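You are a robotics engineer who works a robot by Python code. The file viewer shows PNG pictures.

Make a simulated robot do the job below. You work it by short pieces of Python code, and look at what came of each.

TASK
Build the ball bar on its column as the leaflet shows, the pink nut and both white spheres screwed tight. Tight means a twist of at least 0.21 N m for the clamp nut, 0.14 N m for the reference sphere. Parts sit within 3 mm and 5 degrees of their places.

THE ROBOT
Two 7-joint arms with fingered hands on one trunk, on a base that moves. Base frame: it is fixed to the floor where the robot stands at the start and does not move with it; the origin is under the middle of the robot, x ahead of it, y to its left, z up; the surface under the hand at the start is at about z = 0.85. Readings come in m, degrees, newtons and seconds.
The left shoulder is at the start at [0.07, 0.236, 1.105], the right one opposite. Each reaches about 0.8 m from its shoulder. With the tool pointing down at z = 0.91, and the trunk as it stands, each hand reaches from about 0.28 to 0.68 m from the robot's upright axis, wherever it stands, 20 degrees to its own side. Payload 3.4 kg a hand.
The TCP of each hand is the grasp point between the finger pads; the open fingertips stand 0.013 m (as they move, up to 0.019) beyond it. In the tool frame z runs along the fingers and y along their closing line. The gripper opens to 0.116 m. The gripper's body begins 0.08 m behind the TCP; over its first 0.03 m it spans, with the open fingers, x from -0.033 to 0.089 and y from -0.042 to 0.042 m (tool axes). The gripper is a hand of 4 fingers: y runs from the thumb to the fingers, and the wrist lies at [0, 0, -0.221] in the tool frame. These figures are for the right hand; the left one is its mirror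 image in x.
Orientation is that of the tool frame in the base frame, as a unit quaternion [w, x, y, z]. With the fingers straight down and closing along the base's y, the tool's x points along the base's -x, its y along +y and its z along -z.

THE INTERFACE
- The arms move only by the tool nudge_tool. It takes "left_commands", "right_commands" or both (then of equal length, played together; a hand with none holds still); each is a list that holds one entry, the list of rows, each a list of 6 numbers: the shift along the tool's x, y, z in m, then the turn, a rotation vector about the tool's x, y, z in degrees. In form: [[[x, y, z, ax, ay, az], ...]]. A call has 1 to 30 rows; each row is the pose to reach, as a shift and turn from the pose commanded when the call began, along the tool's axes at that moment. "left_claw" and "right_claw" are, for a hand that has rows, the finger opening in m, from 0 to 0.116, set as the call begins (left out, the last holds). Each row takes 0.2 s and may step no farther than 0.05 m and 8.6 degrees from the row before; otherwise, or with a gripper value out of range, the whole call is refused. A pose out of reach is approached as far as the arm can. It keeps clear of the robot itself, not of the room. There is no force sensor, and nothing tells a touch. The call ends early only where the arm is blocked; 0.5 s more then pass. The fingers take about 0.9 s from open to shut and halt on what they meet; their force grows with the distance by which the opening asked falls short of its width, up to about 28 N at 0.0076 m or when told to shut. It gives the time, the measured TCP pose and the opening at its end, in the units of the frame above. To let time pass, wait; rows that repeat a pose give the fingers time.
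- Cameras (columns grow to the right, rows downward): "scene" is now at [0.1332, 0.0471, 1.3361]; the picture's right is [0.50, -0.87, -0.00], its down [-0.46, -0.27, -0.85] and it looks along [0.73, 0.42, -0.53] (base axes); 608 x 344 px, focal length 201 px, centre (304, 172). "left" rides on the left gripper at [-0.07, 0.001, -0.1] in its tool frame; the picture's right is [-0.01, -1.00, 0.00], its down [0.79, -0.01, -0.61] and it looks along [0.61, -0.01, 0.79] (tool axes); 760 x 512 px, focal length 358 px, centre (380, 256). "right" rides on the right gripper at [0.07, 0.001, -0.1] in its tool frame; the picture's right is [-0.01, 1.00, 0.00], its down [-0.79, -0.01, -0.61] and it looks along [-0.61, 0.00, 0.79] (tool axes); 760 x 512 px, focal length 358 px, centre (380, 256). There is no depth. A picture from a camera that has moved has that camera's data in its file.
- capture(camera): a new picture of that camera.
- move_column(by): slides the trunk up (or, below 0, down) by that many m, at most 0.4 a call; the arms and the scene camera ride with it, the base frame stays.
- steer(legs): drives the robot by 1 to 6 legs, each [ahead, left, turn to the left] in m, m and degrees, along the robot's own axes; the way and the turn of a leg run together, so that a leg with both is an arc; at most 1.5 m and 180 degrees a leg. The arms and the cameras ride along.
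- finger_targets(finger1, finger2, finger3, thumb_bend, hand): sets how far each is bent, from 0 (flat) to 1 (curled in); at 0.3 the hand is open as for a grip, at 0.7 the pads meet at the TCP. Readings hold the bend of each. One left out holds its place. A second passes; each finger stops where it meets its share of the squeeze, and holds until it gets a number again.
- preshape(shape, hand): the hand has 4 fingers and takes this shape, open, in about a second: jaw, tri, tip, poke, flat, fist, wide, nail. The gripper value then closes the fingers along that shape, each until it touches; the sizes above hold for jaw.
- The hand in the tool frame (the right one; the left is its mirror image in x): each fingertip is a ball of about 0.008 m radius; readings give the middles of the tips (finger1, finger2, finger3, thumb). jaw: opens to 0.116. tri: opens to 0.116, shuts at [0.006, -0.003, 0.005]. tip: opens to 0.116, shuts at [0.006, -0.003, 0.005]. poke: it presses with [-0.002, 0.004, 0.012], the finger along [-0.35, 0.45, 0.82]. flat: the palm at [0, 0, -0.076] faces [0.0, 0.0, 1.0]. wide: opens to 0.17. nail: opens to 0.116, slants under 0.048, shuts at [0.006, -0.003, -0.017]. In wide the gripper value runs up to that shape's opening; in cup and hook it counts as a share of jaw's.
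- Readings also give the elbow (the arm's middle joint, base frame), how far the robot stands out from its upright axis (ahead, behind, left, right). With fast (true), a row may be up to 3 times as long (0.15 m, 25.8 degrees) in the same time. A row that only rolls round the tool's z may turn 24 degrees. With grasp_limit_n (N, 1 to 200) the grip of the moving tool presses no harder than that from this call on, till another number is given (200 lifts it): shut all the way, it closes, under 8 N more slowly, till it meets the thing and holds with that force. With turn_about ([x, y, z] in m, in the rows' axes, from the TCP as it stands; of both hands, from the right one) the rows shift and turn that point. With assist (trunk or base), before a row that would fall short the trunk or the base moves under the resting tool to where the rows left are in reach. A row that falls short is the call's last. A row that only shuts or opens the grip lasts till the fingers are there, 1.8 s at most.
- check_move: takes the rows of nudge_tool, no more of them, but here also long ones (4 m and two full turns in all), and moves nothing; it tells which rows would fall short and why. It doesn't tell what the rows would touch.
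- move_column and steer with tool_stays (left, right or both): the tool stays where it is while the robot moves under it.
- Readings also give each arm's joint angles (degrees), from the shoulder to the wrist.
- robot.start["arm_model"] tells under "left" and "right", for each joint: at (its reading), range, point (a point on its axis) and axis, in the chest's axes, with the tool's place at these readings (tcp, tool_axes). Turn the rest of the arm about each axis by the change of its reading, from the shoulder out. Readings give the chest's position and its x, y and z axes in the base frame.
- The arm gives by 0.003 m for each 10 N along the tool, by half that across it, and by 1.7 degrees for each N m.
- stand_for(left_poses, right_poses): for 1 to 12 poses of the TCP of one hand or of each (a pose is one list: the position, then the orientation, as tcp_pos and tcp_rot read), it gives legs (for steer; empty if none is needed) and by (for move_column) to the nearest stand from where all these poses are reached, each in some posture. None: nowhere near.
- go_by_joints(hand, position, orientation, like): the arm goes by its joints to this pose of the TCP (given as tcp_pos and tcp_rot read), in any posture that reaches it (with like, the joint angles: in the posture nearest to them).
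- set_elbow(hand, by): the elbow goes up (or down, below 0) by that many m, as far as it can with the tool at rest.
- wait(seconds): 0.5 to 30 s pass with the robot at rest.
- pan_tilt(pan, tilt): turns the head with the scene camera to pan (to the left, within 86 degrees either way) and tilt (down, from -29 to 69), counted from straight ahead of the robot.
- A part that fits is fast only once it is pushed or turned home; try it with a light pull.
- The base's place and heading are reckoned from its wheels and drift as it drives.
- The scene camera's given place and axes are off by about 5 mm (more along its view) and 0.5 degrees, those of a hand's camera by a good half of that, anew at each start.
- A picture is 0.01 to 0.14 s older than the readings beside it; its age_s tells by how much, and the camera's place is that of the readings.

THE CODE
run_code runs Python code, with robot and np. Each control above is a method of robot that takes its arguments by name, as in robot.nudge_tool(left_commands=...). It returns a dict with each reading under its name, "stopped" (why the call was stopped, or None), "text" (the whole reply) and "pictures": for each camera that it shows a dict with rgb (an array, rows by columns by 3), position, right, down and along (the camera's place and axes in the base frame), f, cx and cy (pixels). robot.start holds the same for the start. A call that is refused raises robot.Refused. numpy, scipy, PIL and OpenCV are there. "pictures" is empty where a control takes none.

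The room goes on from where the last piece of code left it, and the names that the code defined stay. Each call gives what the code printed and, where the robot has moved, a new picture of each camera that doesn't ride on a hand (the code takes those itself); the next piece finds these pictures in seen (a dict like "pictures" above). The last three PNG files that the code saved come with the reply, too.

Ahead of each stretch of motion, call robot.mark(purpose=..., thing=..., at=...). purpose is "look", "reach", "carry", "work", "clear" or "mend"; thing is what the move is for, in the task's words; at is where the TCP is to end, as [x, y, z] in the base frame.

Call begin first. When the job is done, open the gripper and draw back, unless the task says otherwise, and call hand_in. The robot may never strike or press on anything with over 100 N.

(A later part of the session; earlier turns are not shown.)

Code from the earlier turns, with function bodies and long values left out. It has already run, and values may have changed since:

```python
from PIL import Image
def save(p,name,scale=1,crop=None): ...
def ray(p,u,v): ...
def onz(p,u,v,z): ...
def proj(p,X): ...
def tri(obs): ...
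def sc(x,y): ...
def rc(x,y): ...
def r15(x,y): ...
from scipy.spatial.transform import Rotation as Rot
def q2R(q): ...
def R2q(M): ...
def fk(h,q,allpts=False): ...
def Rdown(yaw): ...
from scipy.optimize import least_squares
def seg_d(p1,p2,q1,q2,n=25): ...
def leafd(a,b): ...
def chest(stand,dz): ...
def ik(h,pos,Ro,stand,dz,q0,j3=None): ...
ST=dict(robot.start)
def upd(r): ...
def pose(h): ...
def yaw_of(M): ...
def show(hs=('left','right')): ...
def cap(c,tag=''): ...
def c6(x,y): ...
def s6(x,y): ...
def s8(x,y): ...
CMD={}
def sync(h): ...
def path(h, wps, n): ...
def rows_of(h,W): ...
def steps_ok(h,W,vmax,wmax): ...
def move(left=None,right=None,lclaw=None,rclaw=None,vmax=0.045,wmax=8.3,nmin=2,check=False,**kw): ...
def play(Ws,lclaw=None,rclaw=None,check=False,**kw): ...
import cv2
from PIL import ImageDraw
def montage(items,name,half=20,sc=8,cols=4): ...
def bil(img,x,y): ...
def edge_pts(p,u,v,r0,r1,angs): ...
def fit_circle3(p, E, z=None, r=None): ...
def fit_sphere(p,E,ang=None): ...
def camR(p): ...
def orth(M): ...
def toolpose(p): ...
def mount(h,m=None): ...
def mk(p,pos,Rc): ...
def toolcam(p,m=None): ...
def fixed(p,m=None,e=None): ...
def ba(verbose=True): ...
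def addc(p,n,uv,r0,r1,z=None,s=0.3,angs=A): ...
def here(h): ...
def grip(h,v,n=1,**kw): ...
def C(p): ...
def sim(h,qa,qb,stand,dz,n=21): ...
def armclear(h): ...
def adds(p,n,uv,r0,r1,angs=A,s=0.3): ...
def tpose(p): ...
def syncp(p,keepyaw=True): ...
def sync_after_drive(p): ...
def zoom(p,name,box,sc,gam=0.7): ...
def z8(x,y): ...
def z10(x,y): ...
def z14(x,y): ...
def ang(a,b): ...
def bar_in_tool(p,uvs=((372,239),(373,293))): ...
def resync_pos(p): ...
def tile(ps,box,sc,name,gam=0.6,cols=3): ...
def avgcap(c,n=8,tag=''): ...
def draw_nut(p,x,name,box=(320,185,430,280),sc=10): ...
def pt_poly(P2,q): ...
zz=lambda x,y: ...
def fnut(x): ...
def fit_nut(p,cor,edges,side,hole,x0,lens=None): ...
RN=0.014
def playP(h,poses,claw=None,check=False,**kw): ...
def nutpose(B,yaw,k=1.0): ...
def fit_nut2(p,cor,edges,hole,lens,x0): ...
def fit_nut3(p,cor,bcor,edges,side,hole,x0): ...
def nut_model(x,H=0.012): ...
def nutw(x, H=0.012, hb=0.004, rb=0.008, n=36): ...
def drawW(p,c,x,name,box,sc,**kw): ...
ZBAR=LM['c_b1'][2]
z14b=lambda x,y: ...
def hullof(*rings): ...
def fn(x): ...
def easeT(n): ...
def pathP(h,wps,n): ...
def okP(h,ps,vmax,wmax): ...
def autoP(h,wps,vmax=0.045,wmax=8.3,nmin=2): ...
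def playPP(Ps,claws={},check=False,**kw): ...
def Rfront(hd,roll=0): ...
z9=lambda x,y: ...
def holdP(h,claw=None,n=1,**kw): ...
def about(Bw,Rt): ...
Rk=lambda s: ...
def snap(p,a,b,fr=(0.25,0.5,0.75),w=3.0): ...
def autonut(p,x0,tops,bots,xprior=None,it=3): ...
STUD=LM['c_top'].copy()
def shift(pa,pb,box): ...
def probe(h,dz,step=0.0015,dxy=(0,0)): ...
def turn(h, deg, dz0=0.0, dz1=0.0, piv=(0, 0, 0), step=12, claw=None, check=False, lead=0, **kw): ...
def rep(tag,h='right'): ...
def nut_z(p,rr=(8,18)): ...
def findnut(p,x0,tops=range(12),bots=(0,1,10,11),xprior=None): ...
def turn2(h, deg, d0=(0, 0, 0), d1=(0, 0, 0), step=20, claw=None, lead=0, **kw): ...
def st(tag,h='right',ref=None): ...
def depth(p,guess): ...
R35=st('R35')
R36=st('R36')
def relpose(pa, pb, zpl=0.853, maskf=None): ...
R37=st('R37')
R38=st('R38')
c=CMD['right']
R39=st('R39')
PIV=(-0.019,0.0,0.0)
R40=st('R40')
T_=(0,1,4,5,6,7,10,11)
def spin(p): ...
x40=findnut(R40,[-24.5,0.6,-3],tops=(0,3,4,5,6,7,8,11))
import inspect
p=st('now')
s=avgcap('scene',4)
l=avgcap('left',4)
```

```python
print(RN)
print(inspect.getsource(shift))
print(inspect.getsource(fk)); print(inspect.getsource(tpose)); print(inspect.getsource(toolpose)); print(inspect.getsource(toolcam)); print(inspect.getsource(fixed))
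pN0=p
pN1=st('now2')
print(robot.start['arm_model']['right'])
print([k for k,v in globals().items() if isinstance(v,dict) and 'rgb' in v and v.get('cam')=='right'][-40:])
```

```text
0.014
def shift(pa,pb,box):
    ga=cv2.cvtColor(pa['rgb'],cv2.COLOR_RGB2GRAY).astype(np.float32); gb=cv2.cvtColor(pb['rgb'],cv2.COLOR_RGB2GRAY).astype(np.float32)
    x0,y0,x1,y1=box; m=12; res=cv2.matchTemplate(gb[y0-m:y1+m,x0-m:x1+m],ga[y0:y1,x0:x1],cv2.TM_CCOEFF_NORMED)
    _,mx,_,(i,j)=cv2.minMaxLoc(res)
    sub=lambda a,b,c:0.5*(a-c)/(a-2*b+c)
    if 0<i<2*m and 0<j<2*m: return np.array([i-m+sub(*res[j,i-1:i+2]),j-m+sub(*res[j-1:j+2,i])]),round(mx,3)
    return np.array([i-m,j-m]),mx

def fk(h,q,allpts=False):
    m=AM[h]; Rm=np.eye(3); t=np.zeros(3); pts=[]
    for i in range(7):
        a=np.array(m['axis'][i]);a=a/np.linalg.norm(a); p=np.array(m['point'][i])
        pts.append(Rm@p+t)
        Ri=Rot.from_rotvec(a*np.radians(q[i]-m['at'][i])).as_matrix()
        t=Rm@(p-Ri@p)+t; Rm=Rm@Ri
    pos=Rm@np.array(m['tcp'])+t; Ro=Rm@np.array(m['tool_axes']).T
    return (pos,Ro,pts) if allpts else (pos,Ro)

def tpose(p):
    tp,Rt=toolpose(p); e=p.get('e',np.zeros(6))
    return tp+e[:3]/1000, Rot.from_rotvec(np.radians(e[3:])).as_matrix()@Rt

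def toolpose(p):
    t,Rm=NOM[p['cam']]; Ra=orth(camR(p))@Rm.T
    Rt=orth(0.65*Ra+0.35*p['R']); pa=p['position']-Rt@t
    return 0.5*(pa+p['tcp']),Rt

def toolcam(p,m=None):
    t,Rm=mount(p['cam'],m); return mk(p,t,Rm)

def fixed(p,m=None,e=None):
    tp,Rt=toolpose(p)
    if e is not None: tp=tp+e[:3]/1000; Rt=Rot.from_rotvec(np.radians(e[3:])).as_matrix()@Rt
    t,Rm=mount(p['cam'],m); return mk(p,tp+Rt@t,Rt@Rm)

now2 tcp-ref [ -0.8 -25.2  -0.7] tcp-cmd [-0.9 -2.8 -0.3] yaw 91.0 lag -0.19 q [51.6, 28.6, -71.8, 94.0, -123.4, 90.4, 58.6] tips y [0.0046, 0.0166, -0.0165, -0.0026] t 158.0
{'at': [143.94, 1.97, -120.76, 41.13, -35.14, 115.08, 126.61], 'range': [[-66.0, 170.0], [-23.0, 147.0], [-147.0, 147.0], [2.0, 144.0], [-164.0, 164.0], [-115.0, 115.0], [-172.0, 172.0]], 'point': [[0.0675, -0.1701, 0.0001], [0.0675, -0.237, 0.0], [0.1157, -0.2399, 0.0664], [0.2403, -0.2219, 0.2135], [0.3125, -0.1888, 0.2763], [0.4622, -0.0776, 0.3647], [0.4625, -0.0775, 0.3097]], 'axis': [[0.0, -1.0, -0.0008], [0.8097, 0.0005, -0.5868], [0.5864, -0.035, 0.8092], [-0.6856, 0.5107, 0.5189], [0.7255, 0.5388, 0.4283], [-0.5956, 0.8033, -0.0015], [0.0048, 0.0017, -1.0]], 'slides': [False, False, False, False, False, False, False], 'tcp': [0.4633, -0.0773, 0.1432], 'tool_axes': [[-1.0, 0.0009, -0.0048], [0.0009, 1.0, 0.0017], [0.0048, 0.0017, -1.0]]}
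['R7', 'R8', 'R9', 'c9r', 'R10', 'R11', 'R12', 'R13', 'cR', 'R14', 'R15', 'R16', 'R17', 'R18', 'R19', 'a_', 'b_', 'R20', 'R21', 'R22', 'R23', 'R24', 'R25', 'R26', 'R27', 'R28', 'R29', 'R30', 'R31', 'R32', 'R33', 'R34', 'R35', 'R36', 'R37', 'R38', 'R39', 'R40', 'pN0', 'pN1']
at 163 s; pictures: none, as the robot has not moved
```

```python
for k in ['R33','R34','R35','R36','R37','R38','R39','R40']:
    q=globals()[k]; tp,Rt=tpose(q); print(k,q['tag'],np.round((tp-STUD)*1000,1),round(yaw_of(Rt),2))
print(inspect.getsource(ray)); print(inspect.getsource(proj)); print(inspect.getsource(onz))
def handmask(p):
    a=cv2.GaussianBlur(p['rgb'].astype(np.float32),(0,0),1.5); r,g,b=a[...,0],a[...,1],a[...,2]
    m=((g>r*1.25)&(g>b*0.93)&(g>15))
    return cv2.dilate(cv2.morphologyEx(m.astype(np.uint8),cv2.MORPH_OPEN,np.ones((5,5))),np.ones((25,25)))>0
def scene_pt(c,uv):
    X=onz(c,uv,ZBAR); ax=np.array([np.cos(np.radians(92.85)),np.sin(np.radians(92.85))]); d=X[:2]-STUD[:2]
    if abs(d@ax)<0.122 and abs(d[0]*ax[1]-d[1]*ax[0])<0.016: return X,'bar'
    X=onz(c,uv,0.857)
    if 0.395<X[0]<0.94 and -0.3<X[1]<0.965: return X,'table'
    X=onz(c,uv,0.0); dd=np.linalg.norm(X-c['position'])
    if dd>1.6 or X is None: X=c['position']+(X-c['position'])/dd*1.4
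    return X,'far'
def gray(p): 
    g=p.get('rgbf',p['rgb']).astype(np.float32).mean(2); return (255*(g/255)**0.6).astype(np.float32)
def track(ga,gb,uv,w=9,d0=(0,0)):
    from scipy.ndimage import map_coordinates as mc
    yy,xx=np.mgrid[-w:w+1,-w:w+1]; x=xx+uv[0]; y=yy+uv[1]
    A_=mc(ga,[y,x],order=1); gx=(mc(ga,[y,x+1],order=1)-mc(ga,[y,x-1],order=1))/2; gy=(mc(ga,[y+1,x],order=1)-mc(ga,[y-1,x],order=1))/2
    J=np.c_[gx.ravel(),gy.ravel(),np.ones(gx.size),A_.ravel()-A_.mean()]; d=np.array(d0,float); Ji=np.linalg.pinv(J)
    for i in range(25):
        e=(A_-mc(gb,[y+d[1],x+d[0]],order=3,prefilter=False)).ravel(); s=Ji@e; d+=s[:2]
        if np.abs(s[:2]).max()<0.002: break
    res=e-J@s; H=np.linalg.inv(np.linalg.inv(J.T@J)[:2,:2])
    return d,H/max(res.var(),0.3)
def relpose(pa,pb,show=None,excl=()):
    ga=cv2.GaussianBlur(gray(pa),(0,0),1.0); gb=cv2.GaussianBlur(gray(pb),(0,0),1.0)
    m=~(handmask(pa)|handmask(pb)); m[:14]=m[-14:]=False; m[:,:14]=m[:,-14:]=False
    for x0,y0,x1,y1 in excl: m[y0:y1,x0:x1]=False
    P=cv2.goodFeaturesToTrack(ga,150,0.004,12,mask=m.astype(np.uint8),blockSize=9)[:,0]
    P1,ok,_=cv2.calcOpticalFlowPyrLK(ga.astype(np.uint8),gb.astype(np.uint8),P[:,None].copy(),None,winSize=(19,19),maxLevel=2)
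    c=fixed(pa); tp,Rt=toolpose(pa); t,Rm=mount(pa['cam'],None); F=[]
    from scipy.ndimage import spline_filter
    gbs=spline_filter(gb,3)
    for uv,u1 in zip(P,P1[:,0]):
        d,H=track(ga,gbs,uv,d0=u1-uv)
        if np.linalg.norm(d)>25: continue
        X,k=scene_pt(c,uv+0.5); W=np.linalg.cholesky(np.linalg.inv(np.linalg.inv(H)*8+np.eye(2)*0.05**2)).T; F.append((X,uv+0.5,d,W,k))
    def f(x):
        R2=Rt@Rot.from_rotvec(np.radians(x[3:])).as_matrix(); cc=mk(pa,tp+Rt@x[:3]/1000+R2@t,R2@Rm)
        return np.concatenate([W@(proj(cc,X)-uv-d) for X,uv,d,W,k in F])
    s=least_squares(f,np.zeros(6),loss='soft_l1',diff_step=None,x_scale=[1,1,1,.1,.1,.1]); s=least_squares(f,s.x,loss='cauchy',f_scale=1.5,x_scale=[1,1,1,.1,.1,.1])
    sd=np.sqrt(np.diag(np.linalg.inv(s.jac.T@s.jac))); r=np.linalg.norm(f(s.x).reshape(-1,2),axis=1)
    print('tool shift mm',np.round(s.x[:3],2),'turn deg',np.round(s.x[3:],3),'sd',np.round(sd,3),'inliers',(r<3).sum(),'/',len(r))
    if show:
        im=Image.fromarray(pa['rgb']).resize((1520,1024)); dr=ImageDraw.Draw(im)
        for (X,uv,d,W,k),e in zip(F,r):
            col={'bar':'yellow','table':'lime','far':'cyan'}[k] if e<3 else 'red'; a=uv*2; dr.ellipse([*(a-3),*(a+3)],outline=col); dr.line([*a,*(a+d*10)],fill=col)
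        im.save(show)
    return s.x
EX=[(0,150,760,512)]
EX=[(120,140,640,330),(0,330,280,512),(470,330,760,512),(0,445,760,512)]
x=relpose(pN0,pN1,'a.png',EX)
x=relpose(R40,pN1,None,EX)
```

```text
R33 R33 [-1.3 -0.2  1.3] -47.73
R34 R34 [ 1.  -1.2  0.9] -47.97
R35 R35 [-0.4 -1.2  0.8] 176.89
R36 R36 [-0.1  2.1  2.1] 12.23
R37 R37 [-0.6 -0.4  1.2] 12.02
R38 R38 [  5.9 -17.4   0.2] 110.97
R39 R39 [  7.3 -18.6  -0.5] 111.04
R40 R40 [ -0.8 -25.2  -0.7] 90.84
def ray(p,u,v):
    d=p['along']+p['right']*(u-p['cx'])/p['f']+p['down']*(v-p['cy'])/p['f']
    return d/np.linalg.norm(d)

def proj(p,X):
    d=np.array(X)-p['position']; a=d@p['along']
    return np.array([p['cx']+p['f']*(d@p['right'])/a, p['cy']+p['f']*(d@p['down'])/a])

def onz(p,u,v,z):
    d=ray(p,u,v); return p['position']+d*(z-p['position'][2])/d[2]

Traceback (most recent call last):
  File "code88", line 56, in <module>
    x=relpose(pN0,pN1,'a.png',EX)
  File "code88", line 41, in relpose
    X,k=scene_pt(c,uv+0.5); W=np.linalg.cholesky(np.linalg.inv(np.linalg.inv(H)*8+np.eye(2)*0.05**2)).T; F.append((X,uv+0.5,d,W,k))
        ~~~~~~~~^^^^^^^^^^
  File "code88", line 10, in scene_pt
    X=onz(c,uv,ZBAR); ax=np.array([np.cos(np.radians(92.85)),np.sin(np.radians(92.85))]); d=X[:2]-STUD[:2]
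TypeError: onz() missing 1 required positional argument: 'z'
at 163 s; pictures: none, as the robot has not moved
```

```python
def scene_pt(c,uv):
    X=onz(c,*uv,ZBAR); ax=np.array([np.cos(np.radians(92.85)),np.sin(np.radians(92.85))]); d=X[:2]-STUD[:2]
    if abs(d@ax)<0.122 and abs(d[0]*ax[1]-d[1]*ax[0])<0.016: return X,'bar'
    X=onz(c,*uv,0.857)
    if 0.395<X[0]<0.94 and -0.3<X[1]<0.965: return X,'table'
    d=ray(c,*uv); dd=min(1.4,c['position'][2]/max(-d[2],1e-3))
    return c['position']+d*dd,'far'
EX=[(120,140,640,330),(0,330,280,512),(470,330,760,512),(0,445,760,512)]
x=relpose(pN0,pN1,'a.png',EX)
x=relpose(R40,pN1,None,EX)
```

```text
tool shift mm [0. 0. 0.] turn deg [-0.001 -0.     0.006] sd [0.014 0.008 0.011 0.002 0.003 0.002] inliers 51 / 52
tool shift mm [-0.  0. -0.] turn deg [-0.031  0.026  0.029] sd [0.014 0.008 0.012 0.002 0.003 0.002] inliers 49 / 56
at 163 s; pictures: a.png
```

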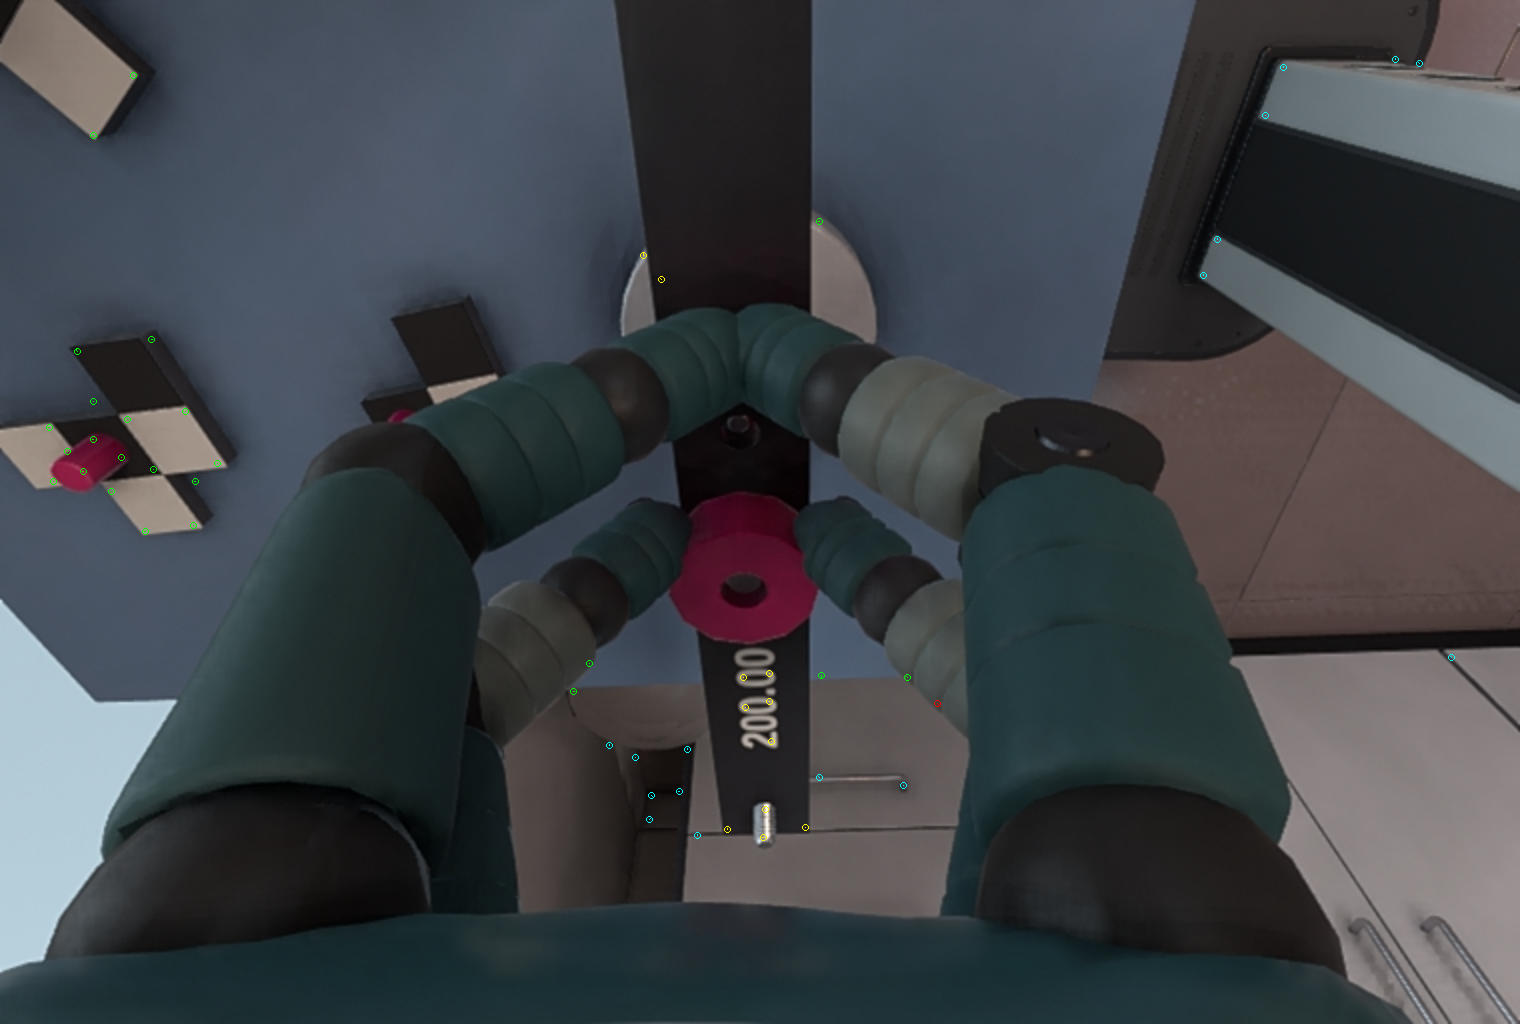

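```python
robot.mark(purpose='clear',thing='pink nut',at=[float(v) for v in CMD['right']['p']])
q0=np.array(ST['right_joint angles']); e0=np.array(ST['right_elbow'])
holdP('right',0.04,n=2)
pN2=st('opened')
q1=np.array(ST['right_joint angles']); e1=np.array(ST['right_elbow'])
EX=[(120,140,640,330),(0,330,280,512),(470,330,760,512),(0,445,760,512),(585,10,760,260),(220,280,340,380),(420,280,500,380)]
x=relpose(pN1,pN2,'a.png',EX)
print('dq',np.round(q1-q0,1),'elbow',np.round((e1-e0)*1000,1))
def jac(h,q):
    p0,R0=fk(h,q); J=np.zeros((6,7))
    for i in range(7):
        qq=np.array(q,float); qq[i]+=0.01; p1,R1=fk(h,qq); J[:3,i]=R0.T@(p1-p0)*1000/0.01; J[3:,i]=np.degrees(Rot.from_matrix(R0.T@R1).as_rotvec())/0.01
    return J
J=jac('right',q0); print(np.round(J,2))
dq=q1-q0; dq2=dq+np.linalg.pinv(J)@(x-J@dq); print('dq fine',np.round(dq2,3))
```

```text
opened tcp-ref [ -0.2 -20.1   1.4] tcp-cmd [-0.3  2.3  1.8] yaw 91.0 lag -0.10 q [51.7, 28.3, -71.8, 93.9, -123.3, 90.3, 58.7] tips y [0.0277, 0.0283, -0.0284, -0.0283] t 164.6
tool shift mm [-5.76  0.27 -1.3 ] turn deg [ 0.053 -0.32  -0.14 ] sd [0.025 0.019 0.02  0.005 0.009 0.005] inliers 26 / 37
dq [ 0.1 -0.3  0.  -0.1  0.1 -0.1  0.1] elbow [ 3.7  5.1 -3.9]
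[[ 0.21  9.39 -0.91 -4.52 -2.01  3.3   0.  ]
 [-6.76 -1.72 -4.61  2.4   3.3   2.01 -0.  ]
 [-6.58  1.61 -4.86 -2.92  0.    0.   -0.  ]
 [ 1.   -0.02  0.49  0.29 -0.85 -0.52  0.  ]
 [ 0.02  0.62 -0.68 -0.47 -0.52  0.85  0.  ]
 [ 0.01  0.78  0.55 -0.83 -0.01  0.    1.  ]]
dq fine [ 0.151 -0.692 -0.074 -0.152  0.034  0.004  0.315]
at 165 s; pictures: scene, a.png
```

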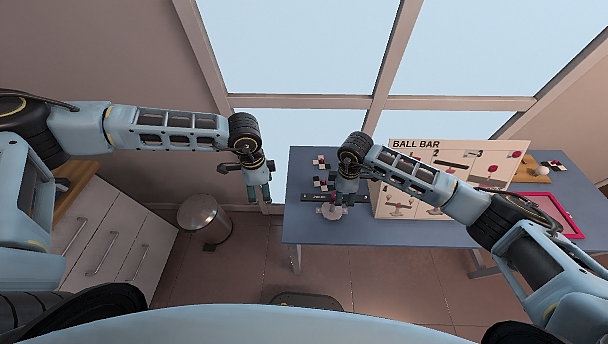

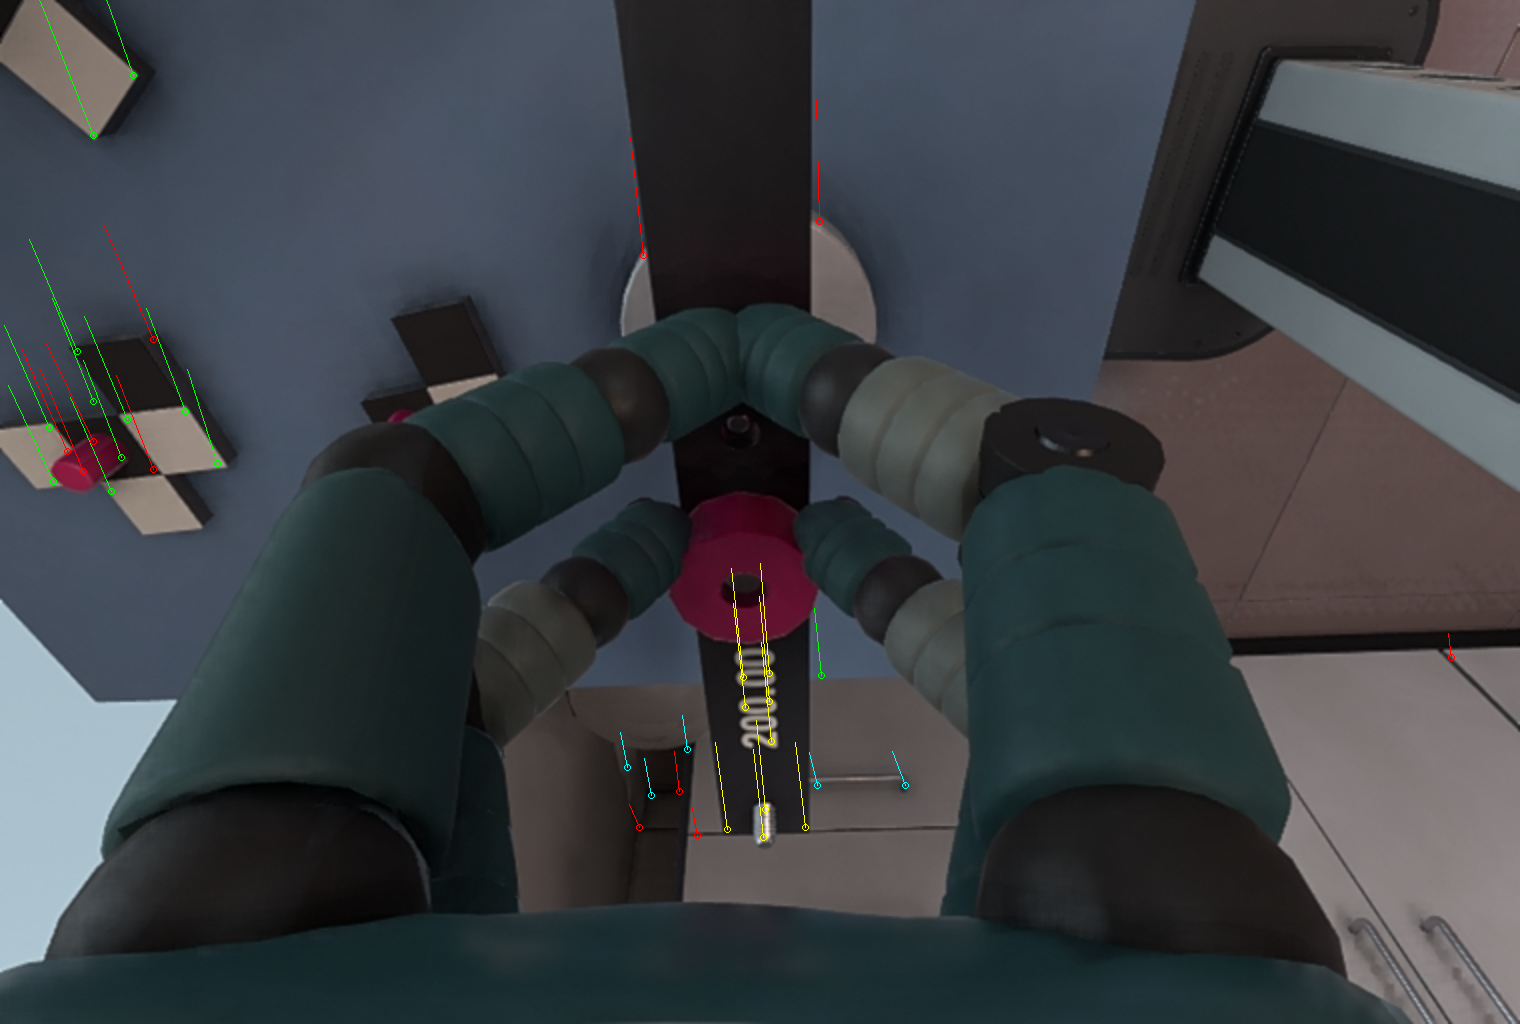

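```python
show()
s2=avgcap('scene',4); l2=avgcap('left',4)
print(ST['chest axes'])
for box in [(290,215,340,245),(430,140,480,170),(180,190,225,240),(60,200,140,270),(370,20,420,110),(510,145,570,180)]:
    print(box,shift(s,s2,box))
print(s2['position']-s['position'], s2['along']-s['along'], s2['right']-s['right'])
EXL=[(20,130,300,512),(450,130,760,512),(0,440,760,512),(0,0,300,200),(290,400,440,460)]
hm=handmask
x_l=relpose(l,l2,'a.png',EXL); print(toolpose(l)[1]@x_l[:3],toolpose(l)[1]@x_l[3:])
pN3=st('opened2'); x=relpose(pN2,pN3,None,EX); x=relpose(pN1,pN3,None,EX)
```

```text
left [0.4944 1.0005 1.0456] yaw 99.8 z [-0.0026 -0.0031 -1.    ] gap 0.0594 q [94.7, 44.4, -113.2, 113.7, -95.0, 70.3, 79.9] elb [0.3662, 1.2584, 1.372]
right [0.5283 0.7582 0.9784] yaw 91.0 z [-0.0014 -0.0014 -1.    ] gap 0.0407 q [51.7, 28.3, -71.8, 93.9, -123.3, 90.3, 58.7] elb [0.3542, 0.5111, 1.2132]
base [0.0769, 0.8497, -0.3] chest [0.0829, 0.8517, 1.3654] t 164.6
[[1.0, -0.0072, -0.0028], [0.0072, 1.0, -0.0001], [0.0028, 0.0001, 1.0]]
(290, 215, 340, 245) (array([ 0.2007, -0.0351], dtype=float32), 0.964)
(430, 140, 480, 170) (array([0.5116, 0.1325], dtype=float32), 0.921)
(180, 190, 225, 240) (array([ 0.0022, -0.0288], dtype=float32), 0.995)
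(60, 200, 140, 270) (array([-0.0521, -0.154 ], dtype=float32), 0.934)
(370, 20, 420, 110) (array([ 0.878 , -0.2608], dtype=float32), 0.962)
(510, 145, 570, 180) (array([-0.0328,  0.3094], dtype=float32), 0.923)
[-0.0004  0.0033  0.    ] [ 0.0003 -0.0018  0.0001] [0.0001 0.     0.0022]
tool shift mm [-2.41 -0.12  0.22] turn deg [-0.017  0.124 -0.032] sd [0.127 0.036 0.081 0.004 0.008 0.008] inliers 30 / 54
[-0.2995  2.3991 -0.2227] [-0.1252 -0.0051  0.0326]
opened2 tcp-ref [ -0.2 -20.1   1.4] tcp-cmd [-0.3  2.3  1.8] yaw 91.0 lag -0.10 q [51.7, 28.3, -71.8, 93.9, -123.3, 90.3, 58.7] tips y [0.0277, 0.0283, -0.0284, -0.0283] t 164.6
tool shift mm [0. 0. 0.] turn deg [ 0.  0. -0.] sd [0.009 0.007 0.012 0.003 0.003 0.002] inliers 38 / 38
tool shift mm [-5.76  0.27 -1.3 ] turn deg [ 0.053 -0.321 -0.141] sd [0.027 0.019 0.02  0.005 0.01  0.005] inliers 26 / 37
at 165 s; pictures: a.png
```

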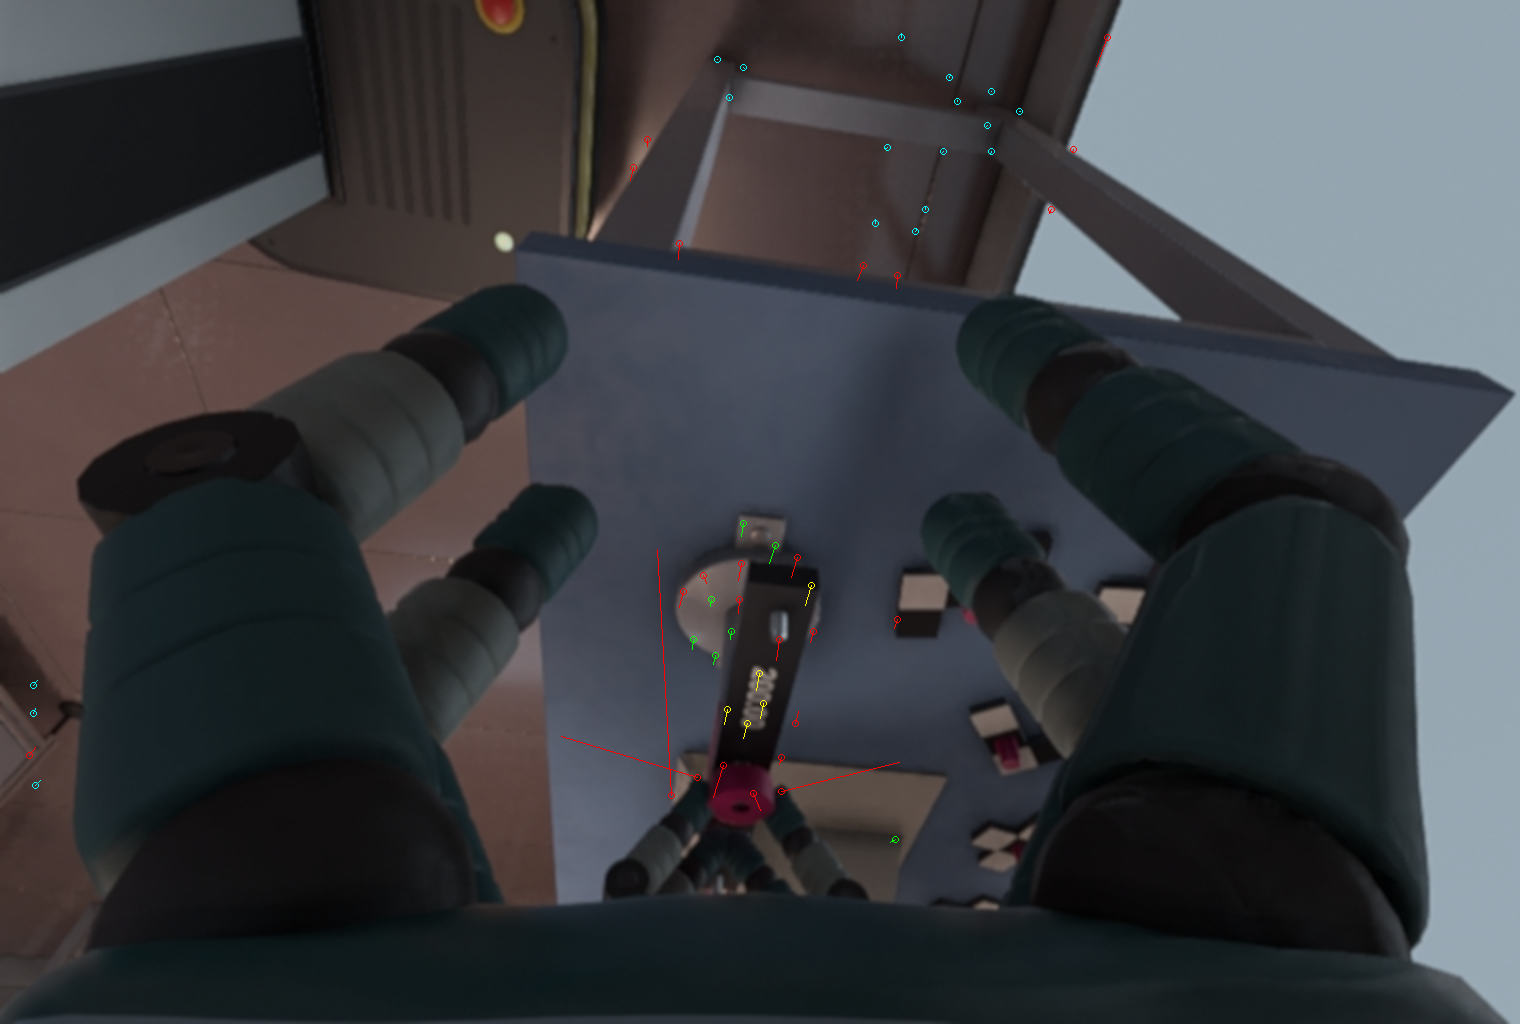

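```python
xn=spin(pN3); draw_nut(pN3,xn,'a.png'); xn1=findnut(pN1,[-24,0,-2.3],tops=T_); draw_nut(pN1,xn1,'b.png')
print(T_)
```

```text
[-18.09   0.45  -2.25  -0.6   -0.13  -3.68] 13.4 [0.3 0.1 0.3 0.6 0.5 1.7]
opened2 spin in hand 26.3, in room 4.6 (mod 30)
[-23.64   0.95  -3.92   0.89  -0.29  -4.38] 23.3 [0.3 0.1 0.4 0.7 0.4 1.7]
(0, 1, 4, 5, 6, 7, 10, 11)
at 165 s; pictures: a.png, b.png
```

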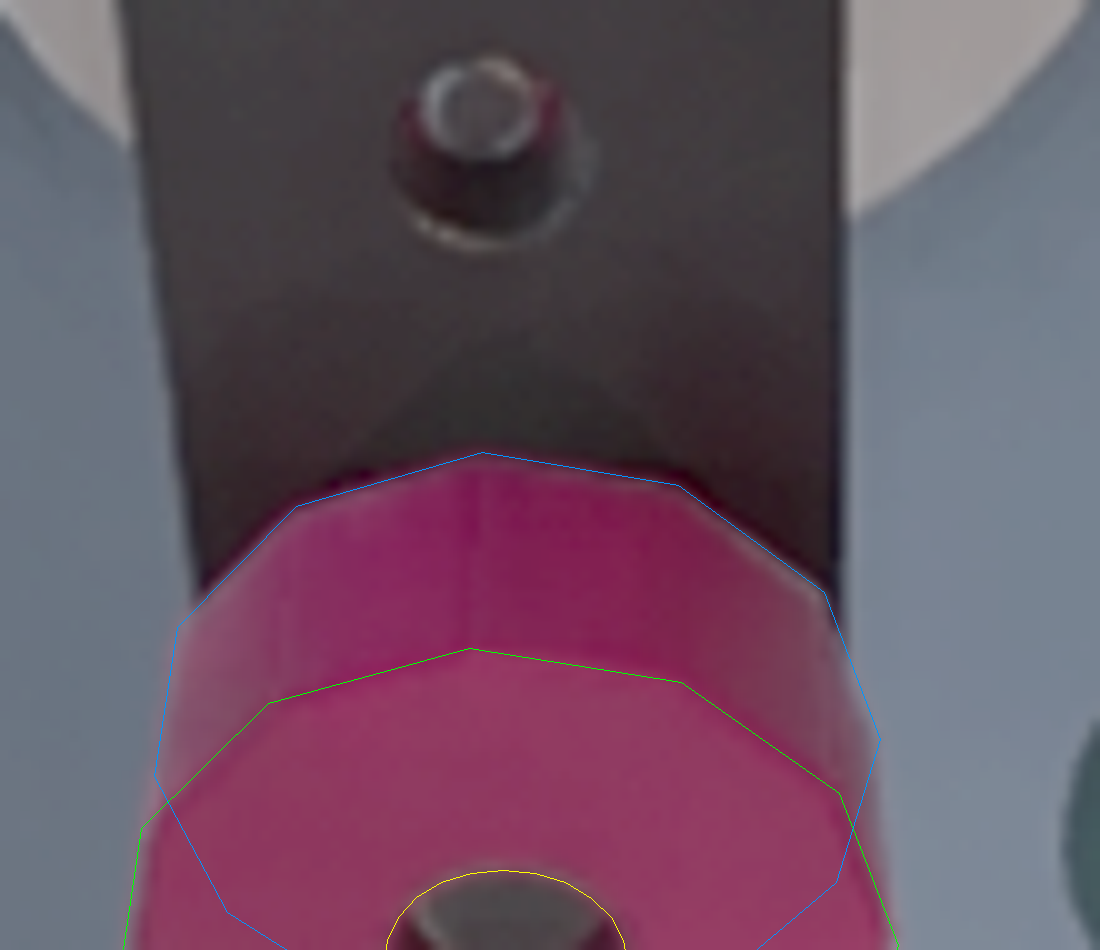

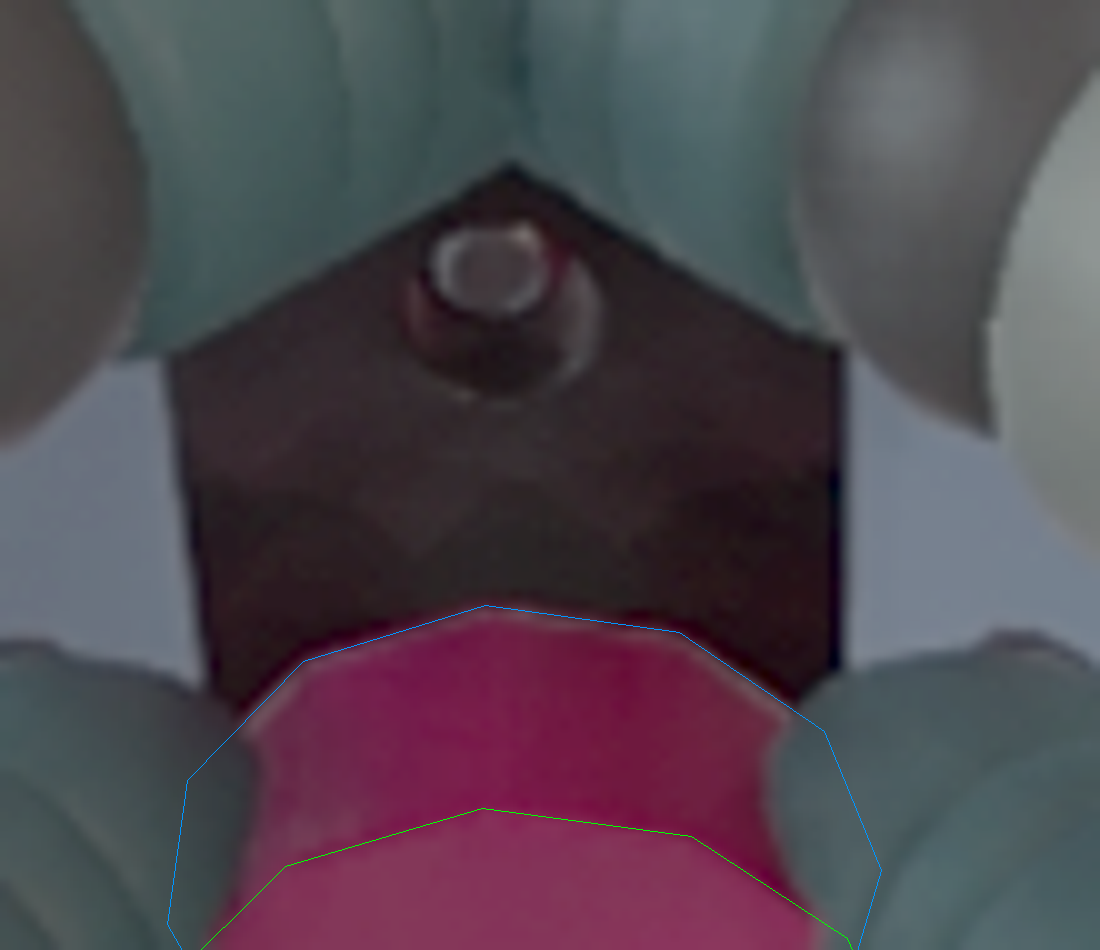

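```python
robot.mark(purpose='work',thing='pink nut',at=[float(v) for v in CMD['right']['p']])
holdP('right',0.0,n=1)
pP0=st('pinched'); l0=avgcap('left',4)
x=relpose(pN3,pP0,None,EX)
qa=np.array(ST['right_joint angles']); print(ST['right_fingertips'])
probe('right',0.007,step=0.002)
pP1=st('pulled 7'); l1=avgcap('left',4)
x=relpose(pP0,pP1,'a.png',EX); print(np.array(ST['right_joint angles'])-qa, ST['right_fingertips'])
xl=relpose(l0,l1,None,EXL); print(toolpose(l)[1]@xl[:3],toolpose(l)[1]@xl[3:])
a=findnut(pP0,[-18,0.5,-2.3],tops=T_); b=findnut(pP1,[-18,0.5,-1.3],tops=T_)
```

```text
pinched tcp-ref [ -0.6 -20.2   0.1] tcp-cmd [-0.7  2.2  0.5] yaw 91.0 lag -0.16 q [51.7, 28.3, -71.8, 93.9, -123.3, 90.3, 58.8] tips y [0.0053, 0.0188, -0.0178, -0.0038] t 169.8
tool shift mm [0.62 0.23 0.37] turn deg [-0.051  0.075  0.064] sd [0.028 0.017 0.024 0.005 0.007 0.004] inliers 30 / 38
[[0.0185, 0.0053, 0.0046], [-0.0191, 0.0188, 0.0046], [-0.0191, -0.0178, 0.004], [0.0178, -0.0038, 0.0029]]
pulled 7 tcp-ref [  0.4 -25.9   4.5] tcp-cmd [ 0.3 -3.5 -2.1] yaw 91.0 lag -0.04 q [52.0, 28.7, -71.7, 94.5, -123.1, 91.1, 58.9] tips y [0.0053, 0.0171, -0.0154, -0.0038] t 170.9
tool shift mm [ 4.89 -0.33 -3.59] turn deg [-0.024  0.294 -0.065] sd [0.037 0.027 0.034 0.008 0.008 0.008] inliers 22 / 40
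[0.3 0.4 0.1 0.6 0.2 0.8 0.1] [[0.0185, 0.0053, 0.0046], [-0.0184, 0.0171, 0.0038], [-0.019, -0.0154, 0.0036], [0.0178, -0.0038, 0.0029]]
tool shift mm [ 2.29 -0.16 -0.19] turn deg [ 0.    -0.112  0.051] sd [0.113 0.036 0.071 0.004 0.007 0.008] inliers 24 / 58
[ 0.5611 -2.2312  0.1917] [ 0.1101  0.0192 -0.0515]
[-18.46   0.26  -2.97  -0.33   0.06  -2.48] 19.4 [0.3 0.1 0.3 0.6 0.4 1.6]
[-13.11  -0.11  -7.71 -10.48  -6.8    8.46] 119.1 [0.5 0.1 0.6 0.9 0.7 2.3]
at 171 s; pictures: scene, a.png
```

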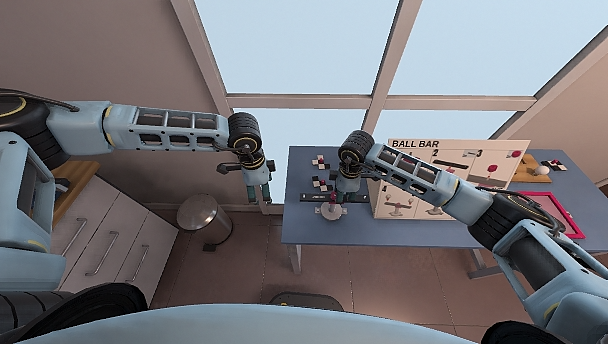

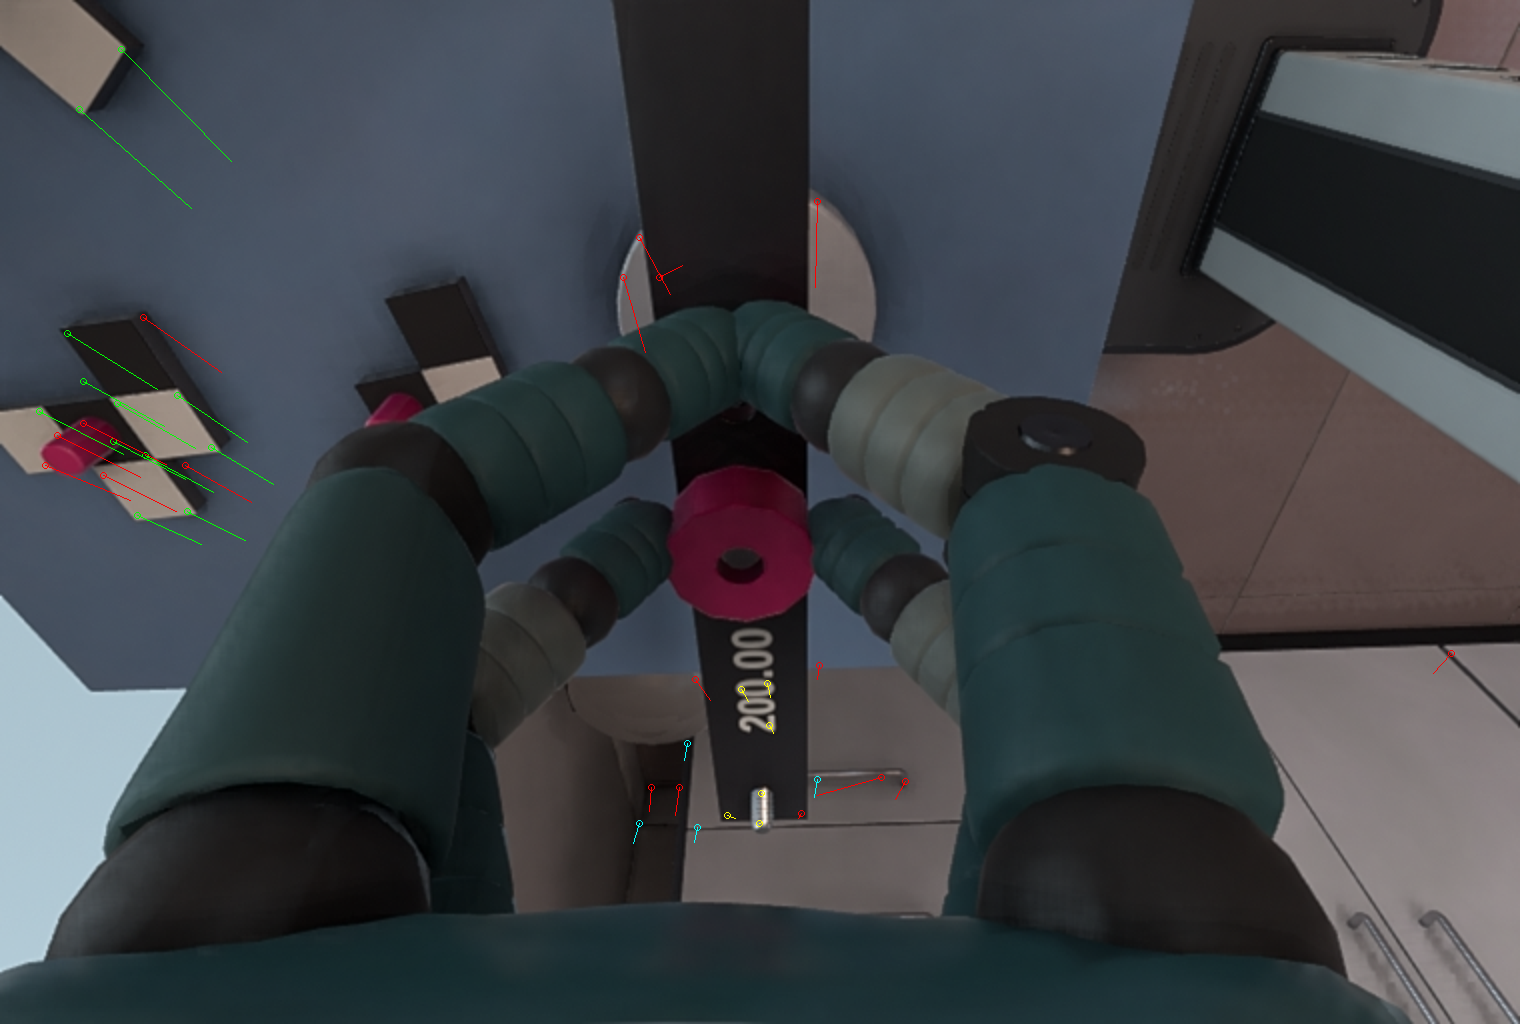

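```python
pP2=st('again'); x=relpose(pP1,pP2,None,EX)
upd(robot.wait(seconds=1.0))
pP3=st('after 1 s'); x=relpose(pP2,pP3,None,EX); print(ST['right_fingertips'],ST['right_bend'])
b=findnut(pP3,[-23.3,0.5,0.6],tops=T_)
ims=[zoom(q,(290,170,460,320),6) if False else None for q in (pP0,pP3)]
def crop(p,box,sc=6,g=0.6):
    a=np.asarray(Image.fromarray(p['rgb']).crop(box)).astype(float); a=(255*(a/255)**g).astype(np.uint8)
    return Image.fromarray(a).resize((a.shape[1]*sc,a.shape[0]*sc),Image.BICUBIC)
def side(ims,name):
    W=sum(i.width for i in ims); H=max(i.height for i in ims); o=Image.new('RGB',(W,H)); x=0
    for i in ims: o.paste(i,(x,0)); x+=i.width
    o.save(name)
side([crop(q,(280,190,470,330),4) for q in (pP0,pP3)],'a.png')
l3=avgcap('left',4); side([crop(q,(310,370,450,460),5) for q in (l0,l3)],'b.png')
```

```text
again tcp-ref [  0.4 -25.9   4.5] tcp-cmd [ 0.3 -3.5 -2.1] yaw 91.0 lag -0.04 q [52.0, 28.7, -71.7, 94.5, -123.1, 91.1, 58.9] tips y [0.0053, 0.0171, -0.0154, -0.0038] t 170.9
tool shift mm [-0.  0. -0.] turn deg [ 0.  0. -0.] sd [0.01  0.008 0.012 0.003 0.003 0.002] inliers 40 / 40
after 1 s tcp-ref [  0.4 -25.9   4.7] tcp-cmd [ 0.4 -3.5 -1.9] yaw 91.0 lag -0.02 q [52.0, 28.7, -71.7, 94.6, -123.1, 91.2, 58.9] tips y [0.0053, 0.0171, -0.0154, -0.0038] t 171.9
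tool shift mm [ 0.11 -0.06 -0.2 ] turn deg [ 0.001  0.11  -0.034] sd [0.021 0.01  0.018 0.003 0.006 0.003] inliers 34 / 39
[[0.0185, 0.0053, 0.0046], [-0.0184, 0.0171, 0.0038], [-0.019, -0.0154, 0.0036], [0.0178, -0.0038, 0.0029]] [0.71, 0.64, 0.65, 0.72]
[-23.29   0.75   0.45   1.45   0.08  -2.59] 38.1 [0.3 0.1 0.4 0.9 0.5 1.9]
at 172 s; pictures: scene, a.png, b.png
```

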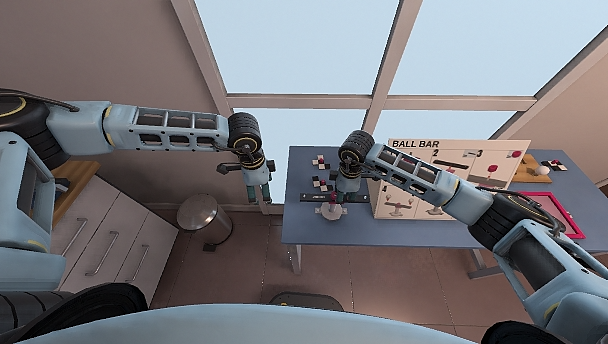

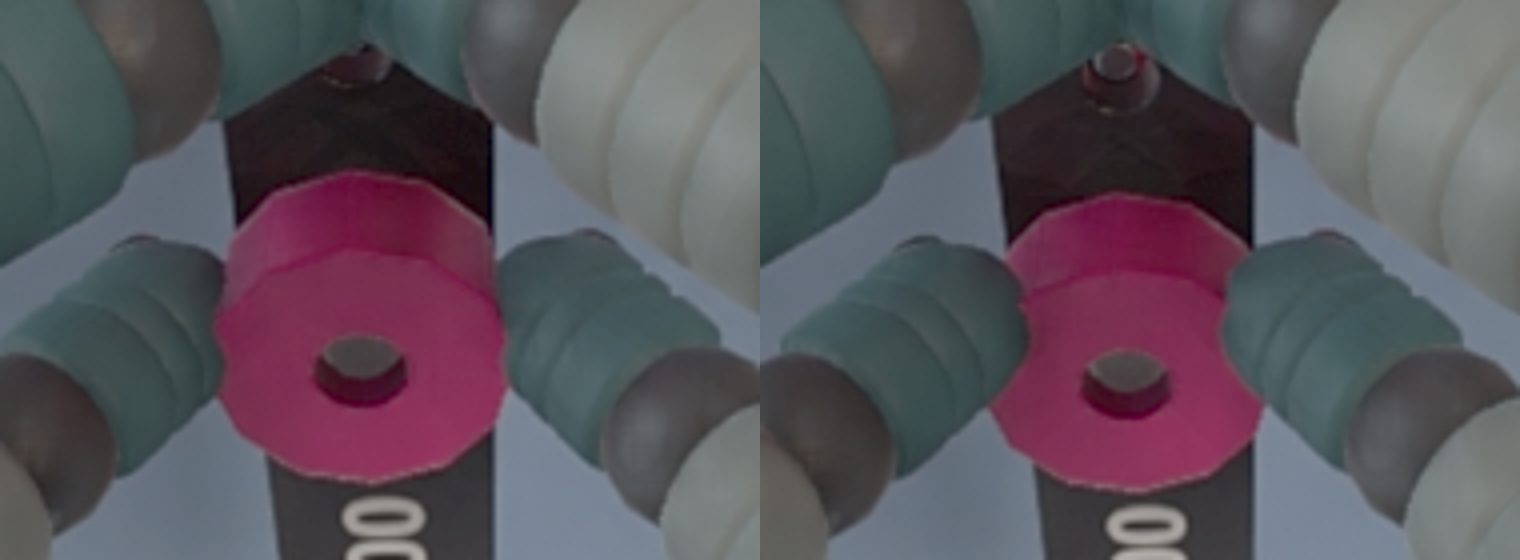

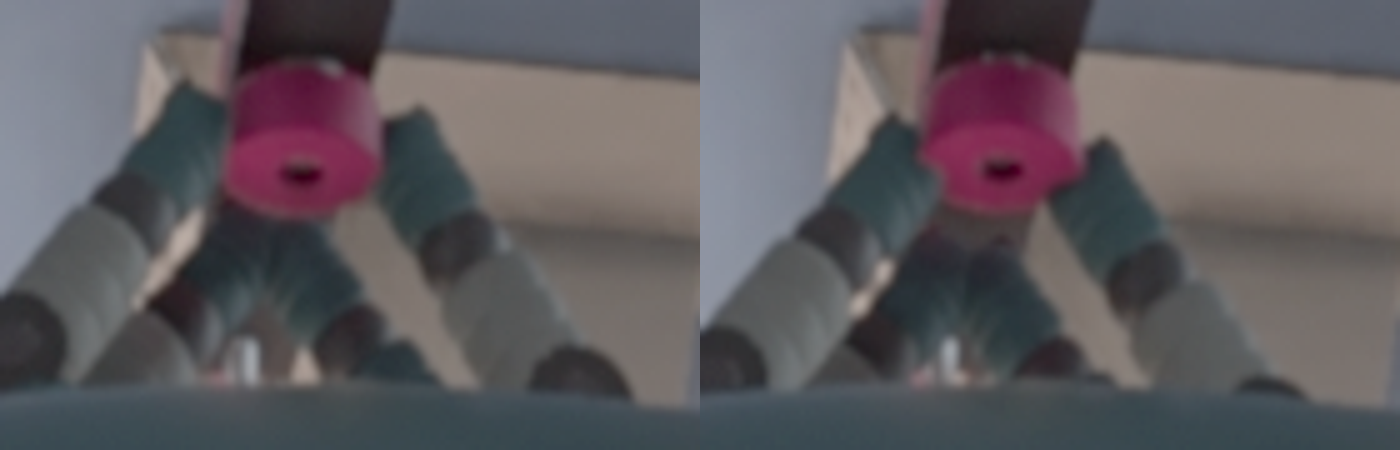

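```python
c=CMD['right']; tgt=c['p']+np.array([0,0,-0.007])+c['R']@np.array([-0.0192,0.0004,0.0008])
robot.mark(purpose='reach',thing='pink nut',at=[float(v) for v in tgt])
ps=[(c['p'],c['R'])]*2+autoP('right',[(tgt,c['R'])],vmax=0.01)
playPP({'right':ps},claws={'right':0.04})
pC0=st('cage open'); xo=findnut(pC0,[0,0,-3],tops=T_); draw_nut(pC0,xo,'a.png',box=(300,160,460,300),sc=7)
```

```text
cage open tcp-ref [-1.1 -2.2  0.6] tcp-cmd [-0.4  1.   1.7] yaw 91.0 lag -0.11 q [52.1, 25.2, -72.5, 92.1, -124.0, 90.7, 60.0] tips y [0.0283, 0.0279, -0.0282, -0.0272] t 174.0
[-0.34  0.09 -3.16  0.33 -0.26 -4.24] 13.2 [0.2 0.1 0.3 0.6 0.4 1.3]
at 174 s; pictures: scene, a.png
```

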